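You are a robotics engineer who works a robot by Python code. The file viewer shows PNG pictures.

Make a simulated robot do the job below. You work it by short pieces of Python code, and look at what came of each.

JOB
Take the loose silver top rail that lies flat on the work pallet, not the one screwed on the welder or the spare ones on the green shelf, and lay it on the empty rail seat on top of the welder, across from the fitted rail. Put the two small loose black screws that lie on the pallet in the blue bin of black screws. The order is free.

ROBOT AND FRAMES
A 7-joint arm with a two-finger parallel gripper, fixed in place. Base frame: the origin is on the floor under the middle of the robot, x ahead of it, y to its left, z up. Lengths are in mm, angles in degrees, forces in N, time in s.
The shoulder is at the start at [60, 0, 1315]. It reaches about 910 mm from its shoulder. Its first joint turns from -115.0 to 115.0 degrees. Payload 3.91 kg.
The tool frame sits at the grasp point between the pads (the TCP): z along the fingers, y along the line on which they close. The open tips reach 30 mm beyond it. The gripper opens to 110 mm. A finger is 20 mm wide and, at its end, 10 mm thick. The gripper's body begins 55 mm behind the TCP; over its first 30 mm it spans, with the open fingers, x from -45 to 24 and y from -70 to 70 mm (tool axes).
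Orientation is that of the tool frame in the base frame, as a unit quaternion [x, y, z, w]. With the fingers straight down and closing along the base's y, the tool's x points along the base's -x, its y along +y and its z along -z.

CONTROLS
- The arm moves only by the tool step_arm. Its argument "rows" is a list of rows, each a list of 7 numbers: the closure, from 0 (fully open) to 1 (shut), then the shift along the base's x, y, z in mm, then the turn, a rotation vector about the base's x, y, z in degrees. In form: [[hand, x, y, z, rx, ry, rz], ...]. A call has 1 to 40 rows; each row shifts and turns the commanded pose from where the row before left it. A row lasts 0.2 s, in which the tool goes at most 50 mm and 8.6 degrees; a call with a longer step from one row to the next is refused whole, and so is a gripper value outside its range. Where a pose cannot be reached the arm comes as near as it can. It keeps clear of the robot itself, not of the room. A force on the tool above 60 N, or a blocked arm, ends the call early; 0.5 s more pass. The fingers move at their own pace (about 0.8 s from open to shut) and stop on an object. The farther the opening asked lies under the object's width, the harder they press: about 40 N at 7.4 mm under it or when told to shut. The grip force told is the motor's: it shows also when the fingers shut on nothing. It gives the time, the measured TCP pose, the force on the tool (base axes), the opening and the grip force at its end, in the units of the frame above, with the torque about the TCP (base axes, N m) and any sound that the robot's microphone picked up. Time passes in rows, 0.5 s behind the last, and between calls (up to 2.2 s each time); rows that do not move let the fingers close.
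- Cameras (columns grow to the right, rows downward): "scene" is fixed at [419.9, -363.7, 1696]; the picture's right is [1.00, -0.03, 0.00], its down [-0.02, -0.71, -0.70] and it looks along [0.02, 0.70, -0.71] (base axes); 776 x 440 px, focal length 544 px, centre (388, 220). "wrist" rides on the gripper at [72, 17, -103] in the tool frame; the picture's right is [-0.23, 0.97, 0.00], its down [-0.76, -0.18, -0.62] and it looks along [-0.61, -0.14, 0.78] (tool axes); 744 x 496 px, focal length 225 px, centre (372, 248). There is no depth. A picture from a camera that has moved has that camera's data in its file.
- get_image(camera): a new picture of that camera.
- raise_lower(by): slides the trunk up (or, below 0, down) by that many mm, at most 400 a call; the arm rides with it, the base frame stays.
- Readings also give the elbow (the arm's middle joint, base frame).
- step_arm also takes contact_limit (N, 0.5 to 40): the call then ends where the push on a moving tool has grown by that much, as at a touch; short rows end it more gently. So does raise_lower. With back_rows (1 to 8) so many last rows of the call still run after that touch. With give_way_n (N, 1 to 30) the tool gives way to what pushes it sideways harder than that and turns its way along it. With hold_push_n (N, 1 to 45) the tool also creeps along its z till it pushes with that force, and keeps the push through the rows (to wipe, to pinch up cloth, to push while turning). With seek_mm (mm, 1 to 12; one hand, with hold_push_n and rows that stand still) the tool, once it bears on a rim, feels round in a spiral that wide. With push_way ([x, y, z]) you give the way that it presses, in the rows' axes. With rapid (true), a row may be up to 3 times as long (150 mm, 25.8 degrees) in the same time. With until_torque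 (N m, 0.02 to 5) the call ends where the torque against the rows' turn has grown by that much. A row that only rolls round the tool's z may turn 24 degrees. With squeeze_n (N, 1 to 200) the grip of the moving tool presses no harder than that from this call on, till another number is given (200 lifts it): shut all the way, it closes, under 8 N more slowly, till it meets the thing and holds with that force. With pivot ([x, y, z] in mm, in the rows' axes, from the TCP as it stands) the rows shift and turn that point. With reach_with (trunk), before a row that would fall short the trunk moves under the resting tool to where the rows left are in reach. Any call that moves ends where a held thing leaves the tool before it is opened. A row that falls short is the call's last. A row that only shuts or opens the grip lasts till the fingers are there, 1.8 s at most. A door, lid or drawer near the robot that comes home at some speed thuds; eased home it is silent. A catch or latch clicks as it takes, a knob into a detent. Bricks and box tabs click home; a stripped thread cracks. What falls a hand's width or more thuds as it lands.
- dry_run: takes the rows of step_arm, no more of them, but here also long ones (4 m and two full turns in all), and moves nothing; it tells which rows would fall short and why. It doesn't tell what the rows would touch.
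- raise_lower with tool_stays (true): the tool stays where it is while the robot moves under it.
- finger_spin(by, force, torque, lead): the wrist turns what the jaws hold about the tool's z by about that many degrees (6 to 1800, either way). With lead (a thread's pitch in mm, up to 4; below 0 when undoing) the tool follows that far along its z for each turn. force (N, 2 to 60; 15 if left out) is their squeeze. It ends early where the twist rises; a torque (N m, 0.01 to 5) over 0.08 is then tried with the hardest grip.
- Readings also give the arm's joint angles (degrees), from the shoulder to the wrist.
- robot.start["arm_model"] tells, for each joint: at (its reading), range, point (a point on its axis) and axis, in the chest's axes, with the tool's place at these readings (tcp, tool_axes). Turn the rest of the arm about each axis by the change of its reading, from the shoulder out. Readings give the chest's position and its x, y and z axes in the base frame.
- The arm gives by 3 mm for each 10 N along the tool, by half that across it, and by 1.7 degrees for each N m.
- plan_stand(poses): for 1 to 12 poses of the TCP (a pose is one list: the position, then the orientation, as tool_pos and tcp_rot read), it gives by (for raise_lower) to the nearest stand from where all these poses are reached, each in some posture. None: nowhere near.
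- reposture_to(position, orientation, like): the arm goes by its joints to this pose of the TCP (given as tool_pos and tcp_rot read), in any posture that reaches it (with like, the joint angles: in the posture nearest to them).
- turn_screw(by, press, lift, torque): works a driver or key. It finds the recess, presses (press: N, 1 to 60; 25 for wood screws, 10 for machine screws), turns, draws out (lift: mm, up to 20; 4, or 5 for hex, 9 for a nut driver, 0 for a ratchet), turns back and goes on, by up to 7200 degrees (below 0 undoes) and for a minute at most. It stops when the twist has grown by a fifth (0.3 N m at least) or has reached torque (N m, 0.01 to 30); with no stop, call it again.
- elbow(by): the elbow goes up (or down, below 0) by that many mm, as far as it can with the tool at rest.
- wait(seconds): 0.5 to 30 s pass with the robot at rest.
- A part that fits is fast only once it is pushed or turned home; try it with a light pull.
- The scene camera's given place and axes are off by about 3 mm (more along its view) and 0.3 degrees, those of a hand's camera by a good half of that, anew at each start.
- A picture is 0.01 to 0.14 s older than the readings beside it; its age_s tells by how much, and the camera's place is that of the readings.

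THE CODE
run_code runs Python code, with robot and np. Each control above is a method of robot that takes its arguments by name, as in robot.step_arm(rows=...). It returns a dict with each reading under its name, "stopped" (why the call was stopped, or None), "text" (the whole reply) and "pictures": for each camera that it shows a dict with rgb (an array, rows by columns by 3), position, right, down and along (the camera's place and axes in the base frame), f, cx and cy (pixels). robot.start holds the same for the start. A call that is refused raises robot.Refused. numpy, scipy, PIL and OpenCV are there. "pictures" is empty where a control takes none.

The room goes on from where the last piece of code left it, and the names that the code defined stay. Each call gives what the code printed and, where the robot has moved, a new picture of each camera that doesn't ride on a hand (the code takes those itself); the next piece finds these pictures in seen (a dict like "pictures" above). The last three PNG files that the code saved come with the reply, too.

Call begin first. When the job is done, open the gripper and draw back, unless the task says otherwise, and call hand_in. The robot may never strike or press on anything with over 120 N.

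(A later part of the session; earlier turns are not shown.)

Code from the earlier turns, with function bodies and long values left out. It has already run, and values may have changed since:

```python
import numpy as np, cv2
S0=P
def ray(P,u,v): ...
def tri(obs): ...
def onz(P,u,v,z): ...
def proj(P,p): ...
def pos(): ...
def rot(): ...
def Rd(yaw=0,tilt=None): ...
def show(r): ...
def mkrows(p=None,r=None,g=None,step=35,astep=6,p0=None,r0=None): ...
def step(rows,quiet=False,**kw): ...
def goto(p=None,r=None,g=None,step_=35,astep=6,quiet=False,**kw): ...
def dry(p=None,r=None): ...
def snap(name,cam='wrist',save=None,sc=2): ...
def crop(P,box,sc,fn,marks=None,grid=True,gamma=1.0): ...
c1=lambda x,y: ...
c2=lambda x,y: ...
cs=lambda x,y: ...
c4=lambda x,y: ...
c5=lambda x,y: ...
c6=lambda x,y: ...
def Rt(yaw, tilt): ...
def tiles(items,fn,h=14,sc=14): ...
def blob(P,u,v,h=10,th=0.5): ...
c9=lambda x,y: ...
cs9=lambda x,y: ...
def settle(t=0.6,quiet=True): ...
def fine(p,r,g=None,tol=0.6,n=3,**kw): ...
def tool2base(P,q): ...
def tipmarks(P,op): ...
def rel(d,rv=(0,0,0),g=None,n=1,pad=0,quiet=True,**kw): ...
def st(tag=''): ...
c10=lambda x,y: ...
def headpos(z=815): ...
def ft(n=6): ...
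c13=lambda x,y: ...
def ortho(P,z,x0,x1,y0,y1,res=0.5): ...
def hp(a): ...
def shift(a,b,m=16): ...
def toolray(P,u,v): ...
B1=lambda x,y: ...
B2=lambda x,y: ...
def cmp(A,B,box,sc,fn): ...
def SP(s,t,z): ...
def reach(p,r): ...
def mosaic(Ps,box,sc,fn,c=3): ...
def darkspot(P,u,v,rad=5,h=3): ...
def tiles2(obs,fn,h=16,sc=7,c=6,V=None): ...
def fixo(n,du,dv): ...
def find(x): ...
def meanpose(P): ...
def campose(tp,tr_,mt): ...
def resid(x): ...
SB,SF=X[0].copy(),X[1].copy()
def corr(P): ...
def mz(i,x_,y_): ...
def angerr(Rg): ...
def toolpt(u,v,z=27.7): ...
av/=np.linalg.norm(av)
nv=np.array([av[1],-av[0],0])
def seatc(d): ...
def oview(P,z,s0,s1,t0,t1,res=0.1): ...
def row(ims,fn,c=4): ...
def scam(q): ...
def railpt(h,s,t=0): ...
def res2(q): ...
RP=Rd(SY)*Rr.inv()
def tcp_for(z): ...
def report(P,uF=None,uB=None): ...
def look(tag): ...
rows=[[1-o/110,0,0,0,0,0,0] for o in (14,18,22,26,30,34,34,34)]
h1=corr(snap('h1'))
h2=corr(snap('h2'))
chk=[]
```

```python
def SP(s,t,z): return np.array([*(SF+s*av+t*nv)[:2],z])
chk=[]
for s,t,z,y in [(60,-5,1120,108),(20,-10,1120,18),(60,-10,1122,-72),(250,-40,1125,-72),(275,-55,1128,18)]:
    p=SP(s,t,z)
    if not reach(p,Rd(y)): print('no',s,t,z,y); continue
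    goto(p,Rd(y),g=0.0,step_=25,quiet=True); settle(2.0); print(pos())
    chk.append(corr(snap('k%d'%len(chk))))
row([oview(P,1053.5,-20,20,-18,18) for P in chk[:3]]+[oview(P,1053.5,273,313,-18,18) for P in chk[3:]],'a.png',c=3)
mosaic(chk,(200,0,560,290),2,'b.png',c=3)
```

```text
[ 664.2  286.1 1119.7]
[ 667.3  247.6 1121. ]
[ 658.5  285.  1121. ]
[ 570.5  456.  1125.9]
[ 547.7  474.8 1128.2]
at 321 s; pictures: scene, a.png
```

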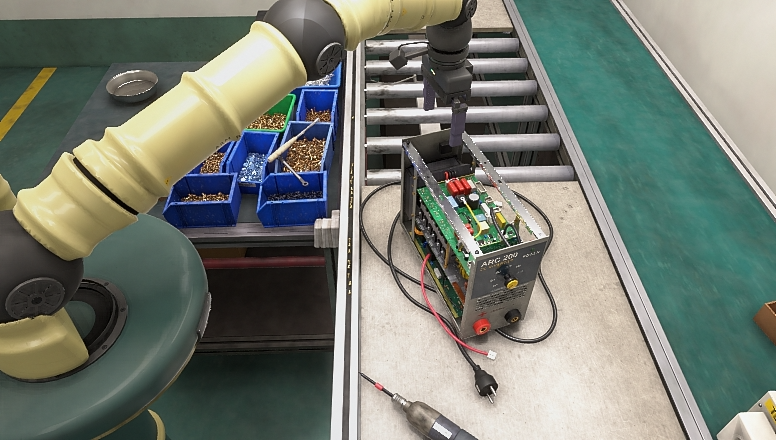

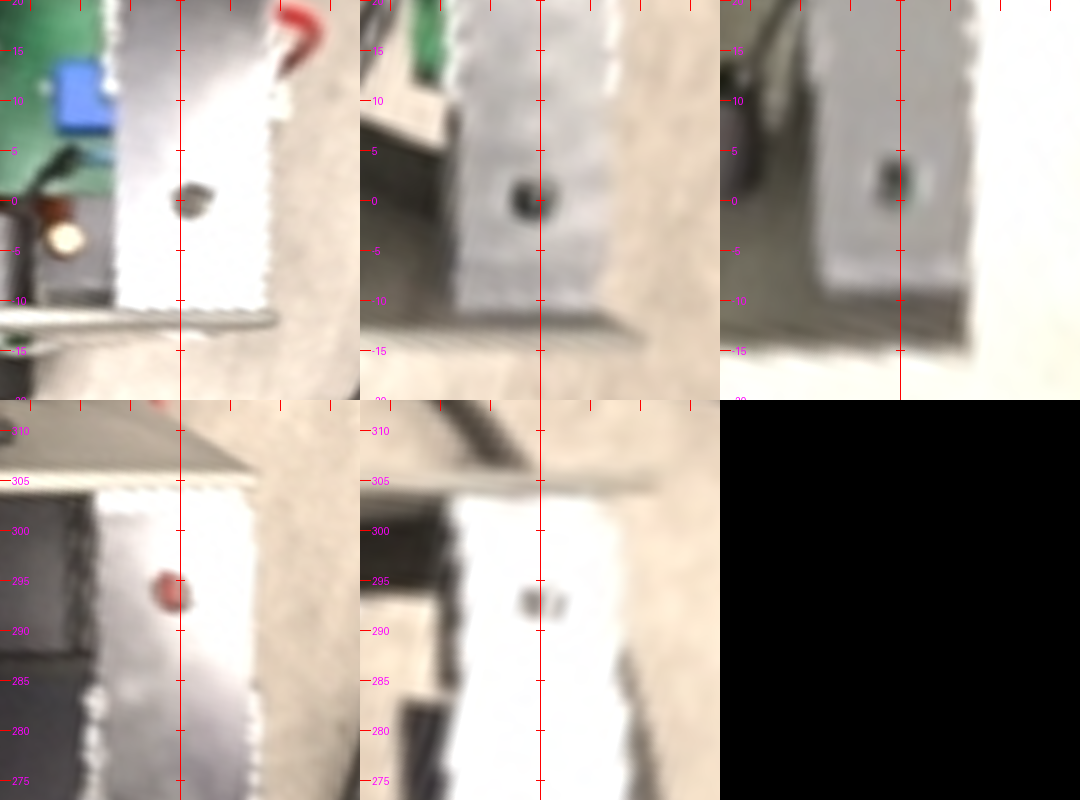

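```python
goto([520,450,1220],Rd(18),step_=20,quiet=True)
goto([230,520,1150],Rd(60),quiet=True); settle(1)
f1=snap('f1'); crop(f1,(200,40,560,280),4,'a.png',grid=False,gamma=0.8)
goto([200,400,1240],Rd(0),quiet=True); settle(2,False)
sF=snap('sF',cam='scene'); cmp(S0,sF,(100,20,640,440),3,'b.png'); crop(sF,(380,110,580,350),5,'c.png',grid=False)
```

```text
pos [201.0, 400.9, 1240.9] rot [-0.002, 1.0, -0.001, -0.001] F [0.4, 1.1, 0.4] T [-0.04, 0.03, 0.02] open 109.8 gf 0.0 stop None
   J [-62.1, 20.6, 10.6, 112.3, -5.1, 47.6, 75.2] elbow [133.5, 152.5, 1627.4] trunk [-862.0, 128.0]
   > mean force: [0.14, 0.01, -0.16]
at 331 s; pictures: scene, a.png, b.png, c.png
```

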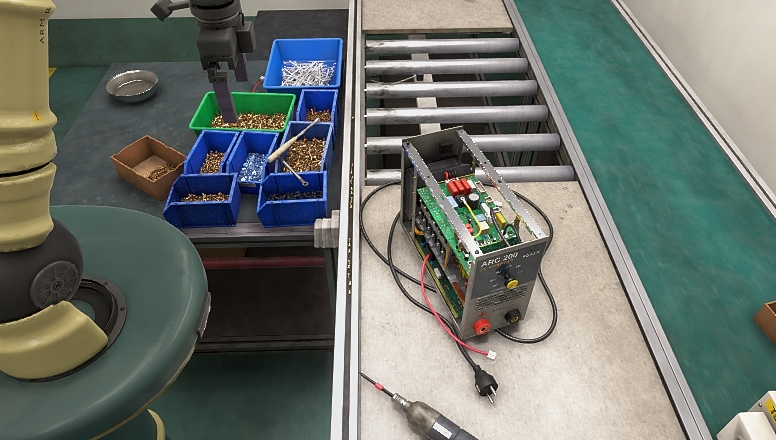

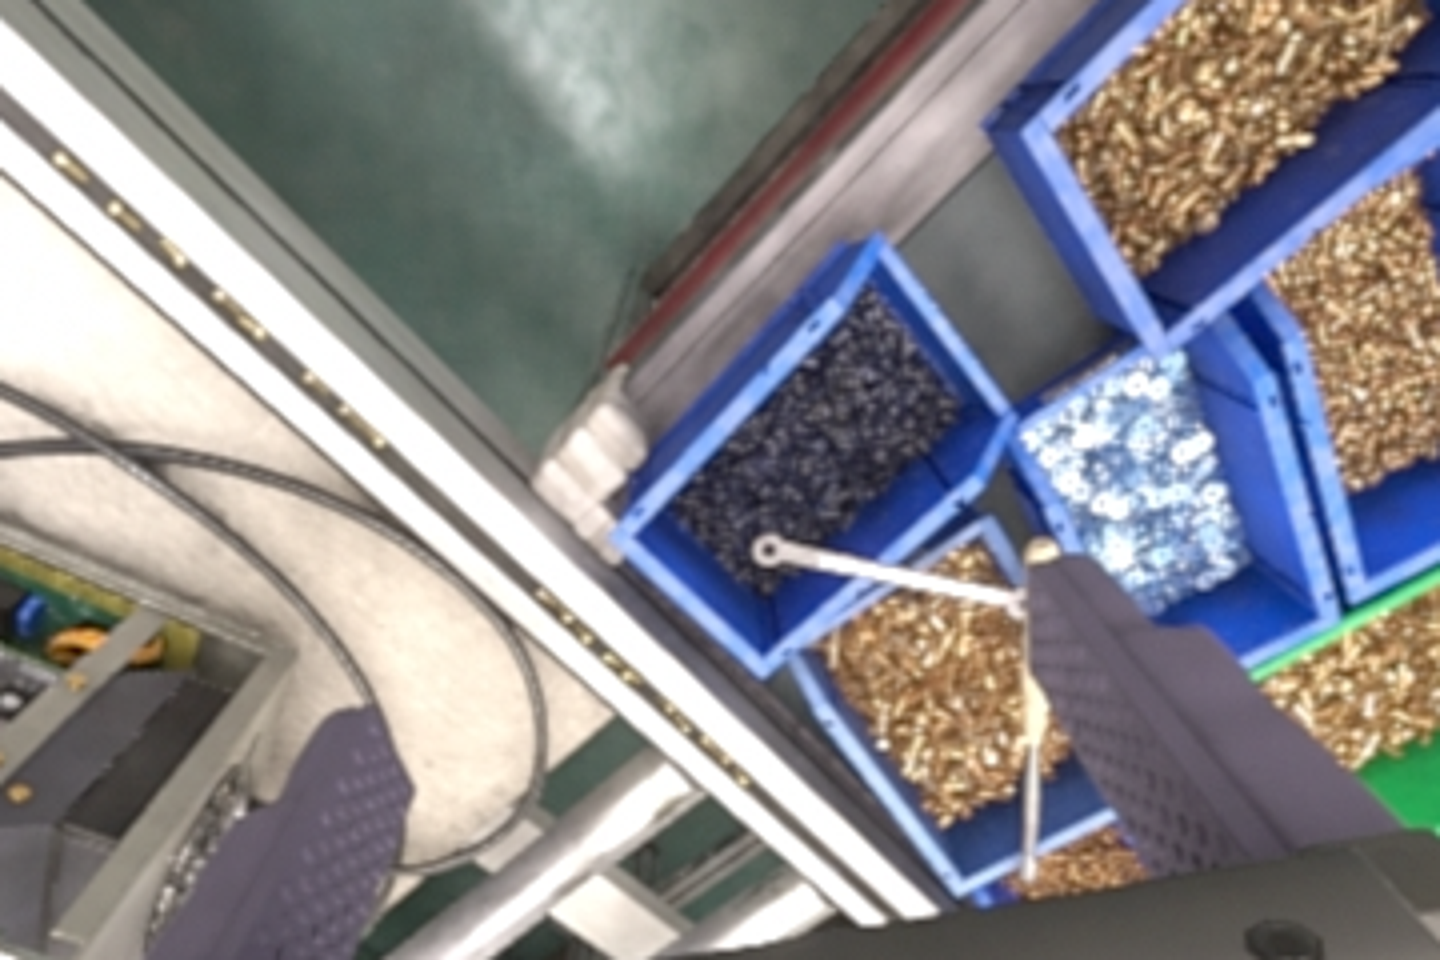

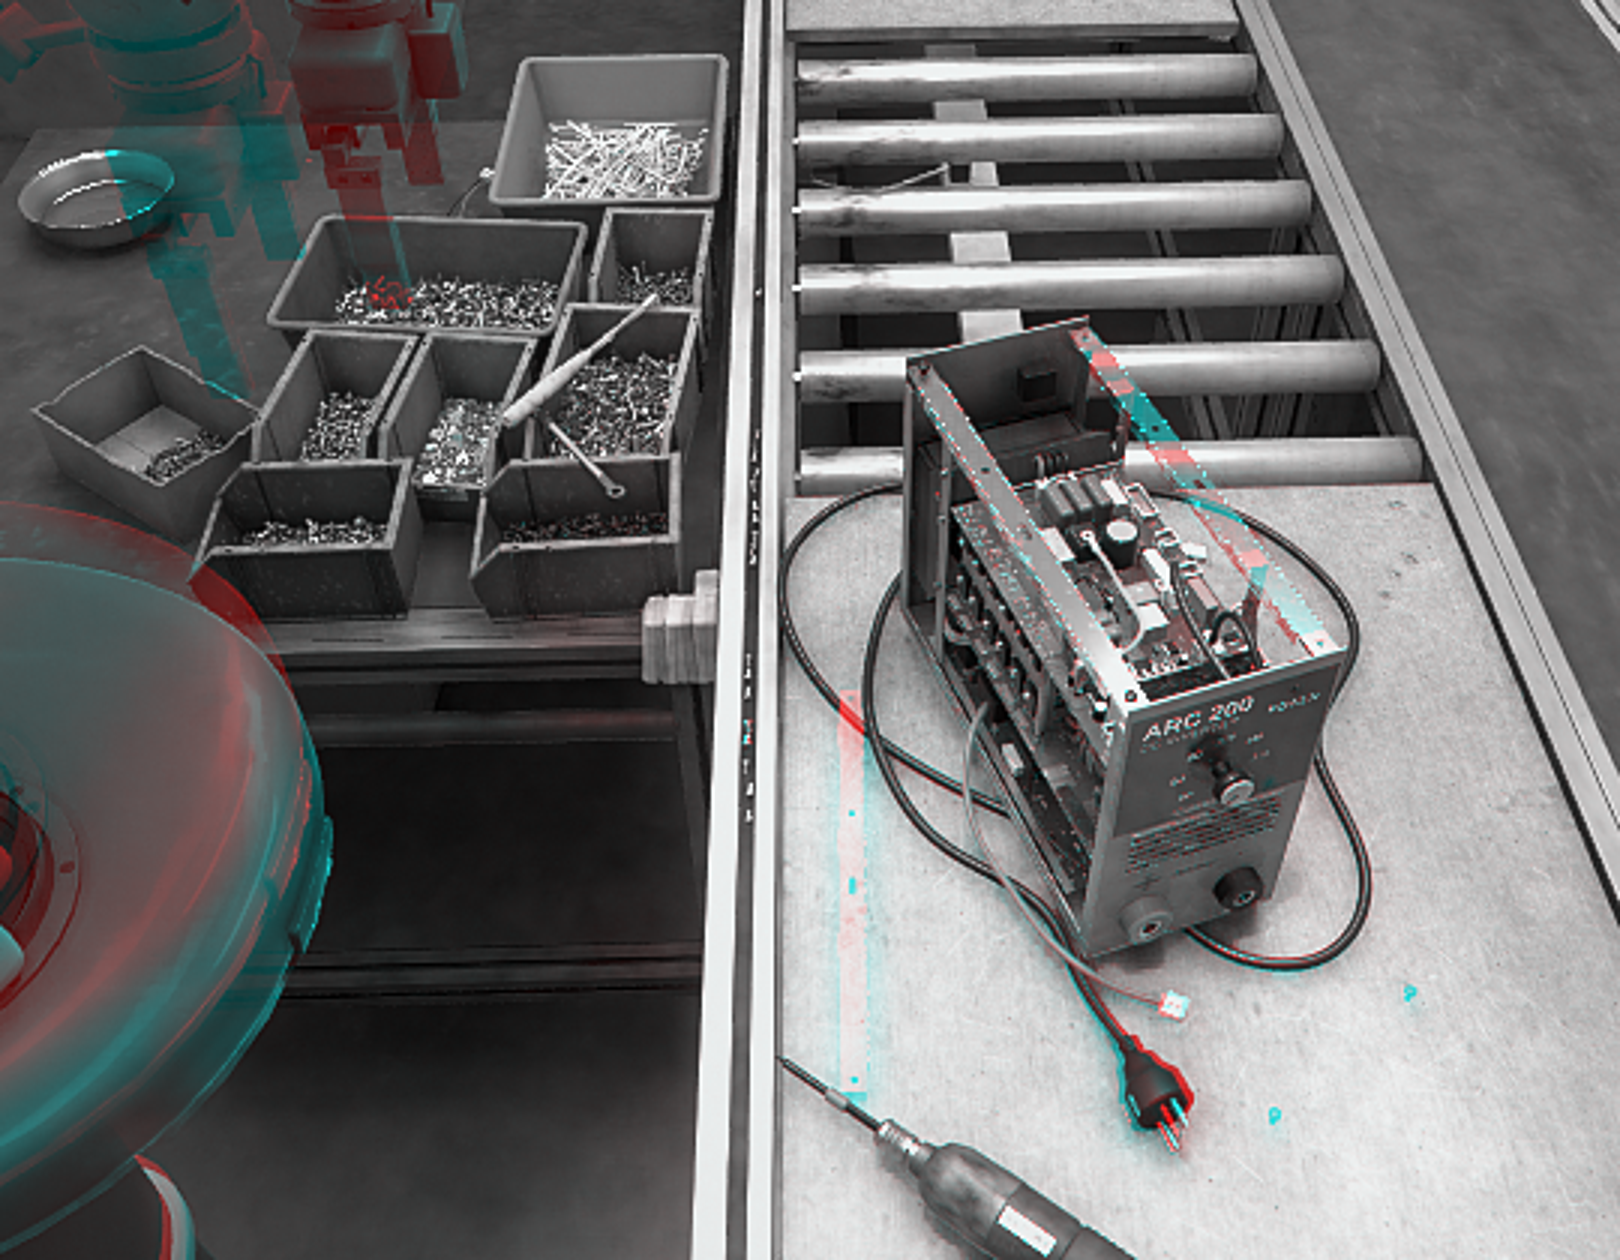

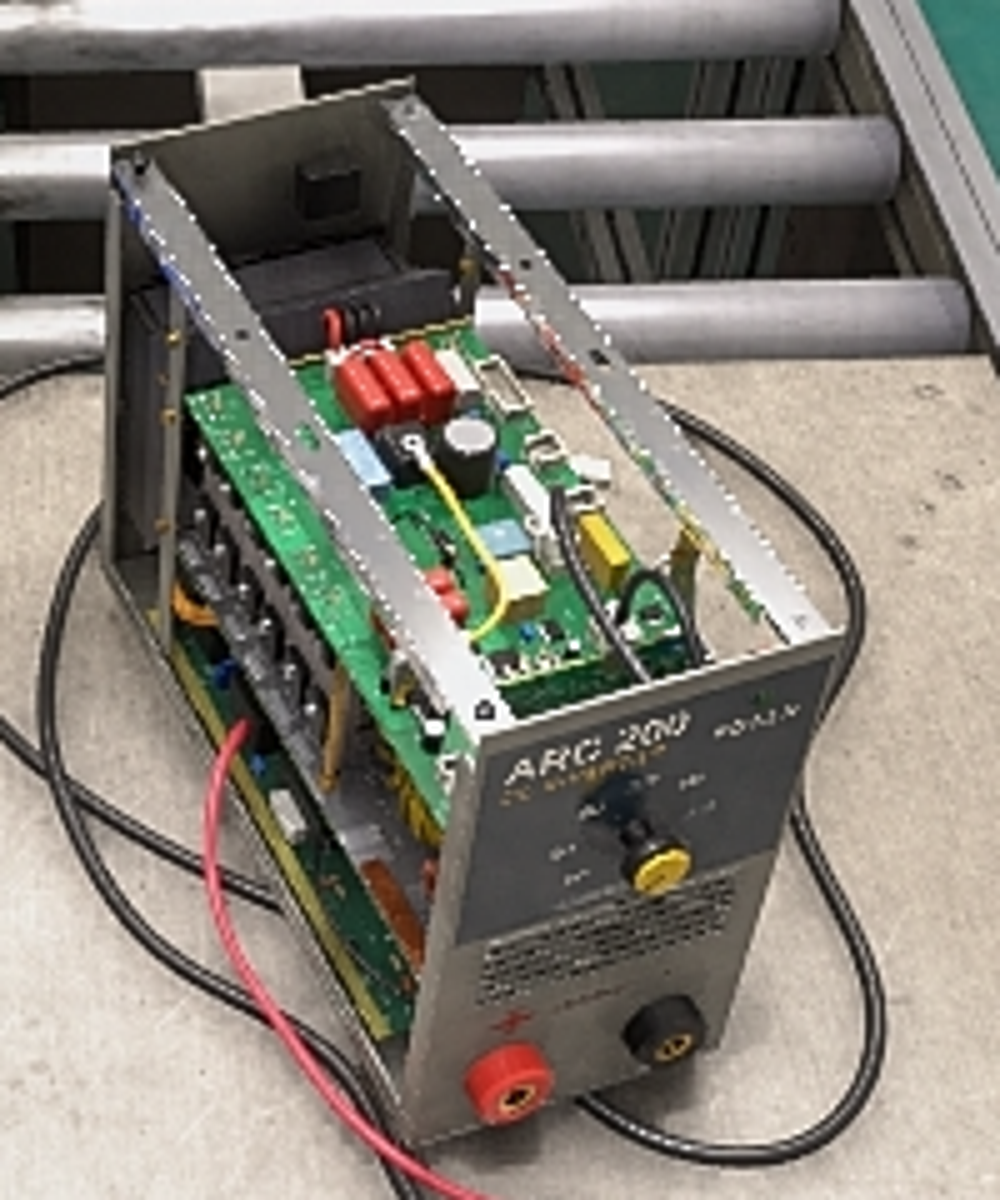

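Request:
hand_in()

```text
Handed in.
```

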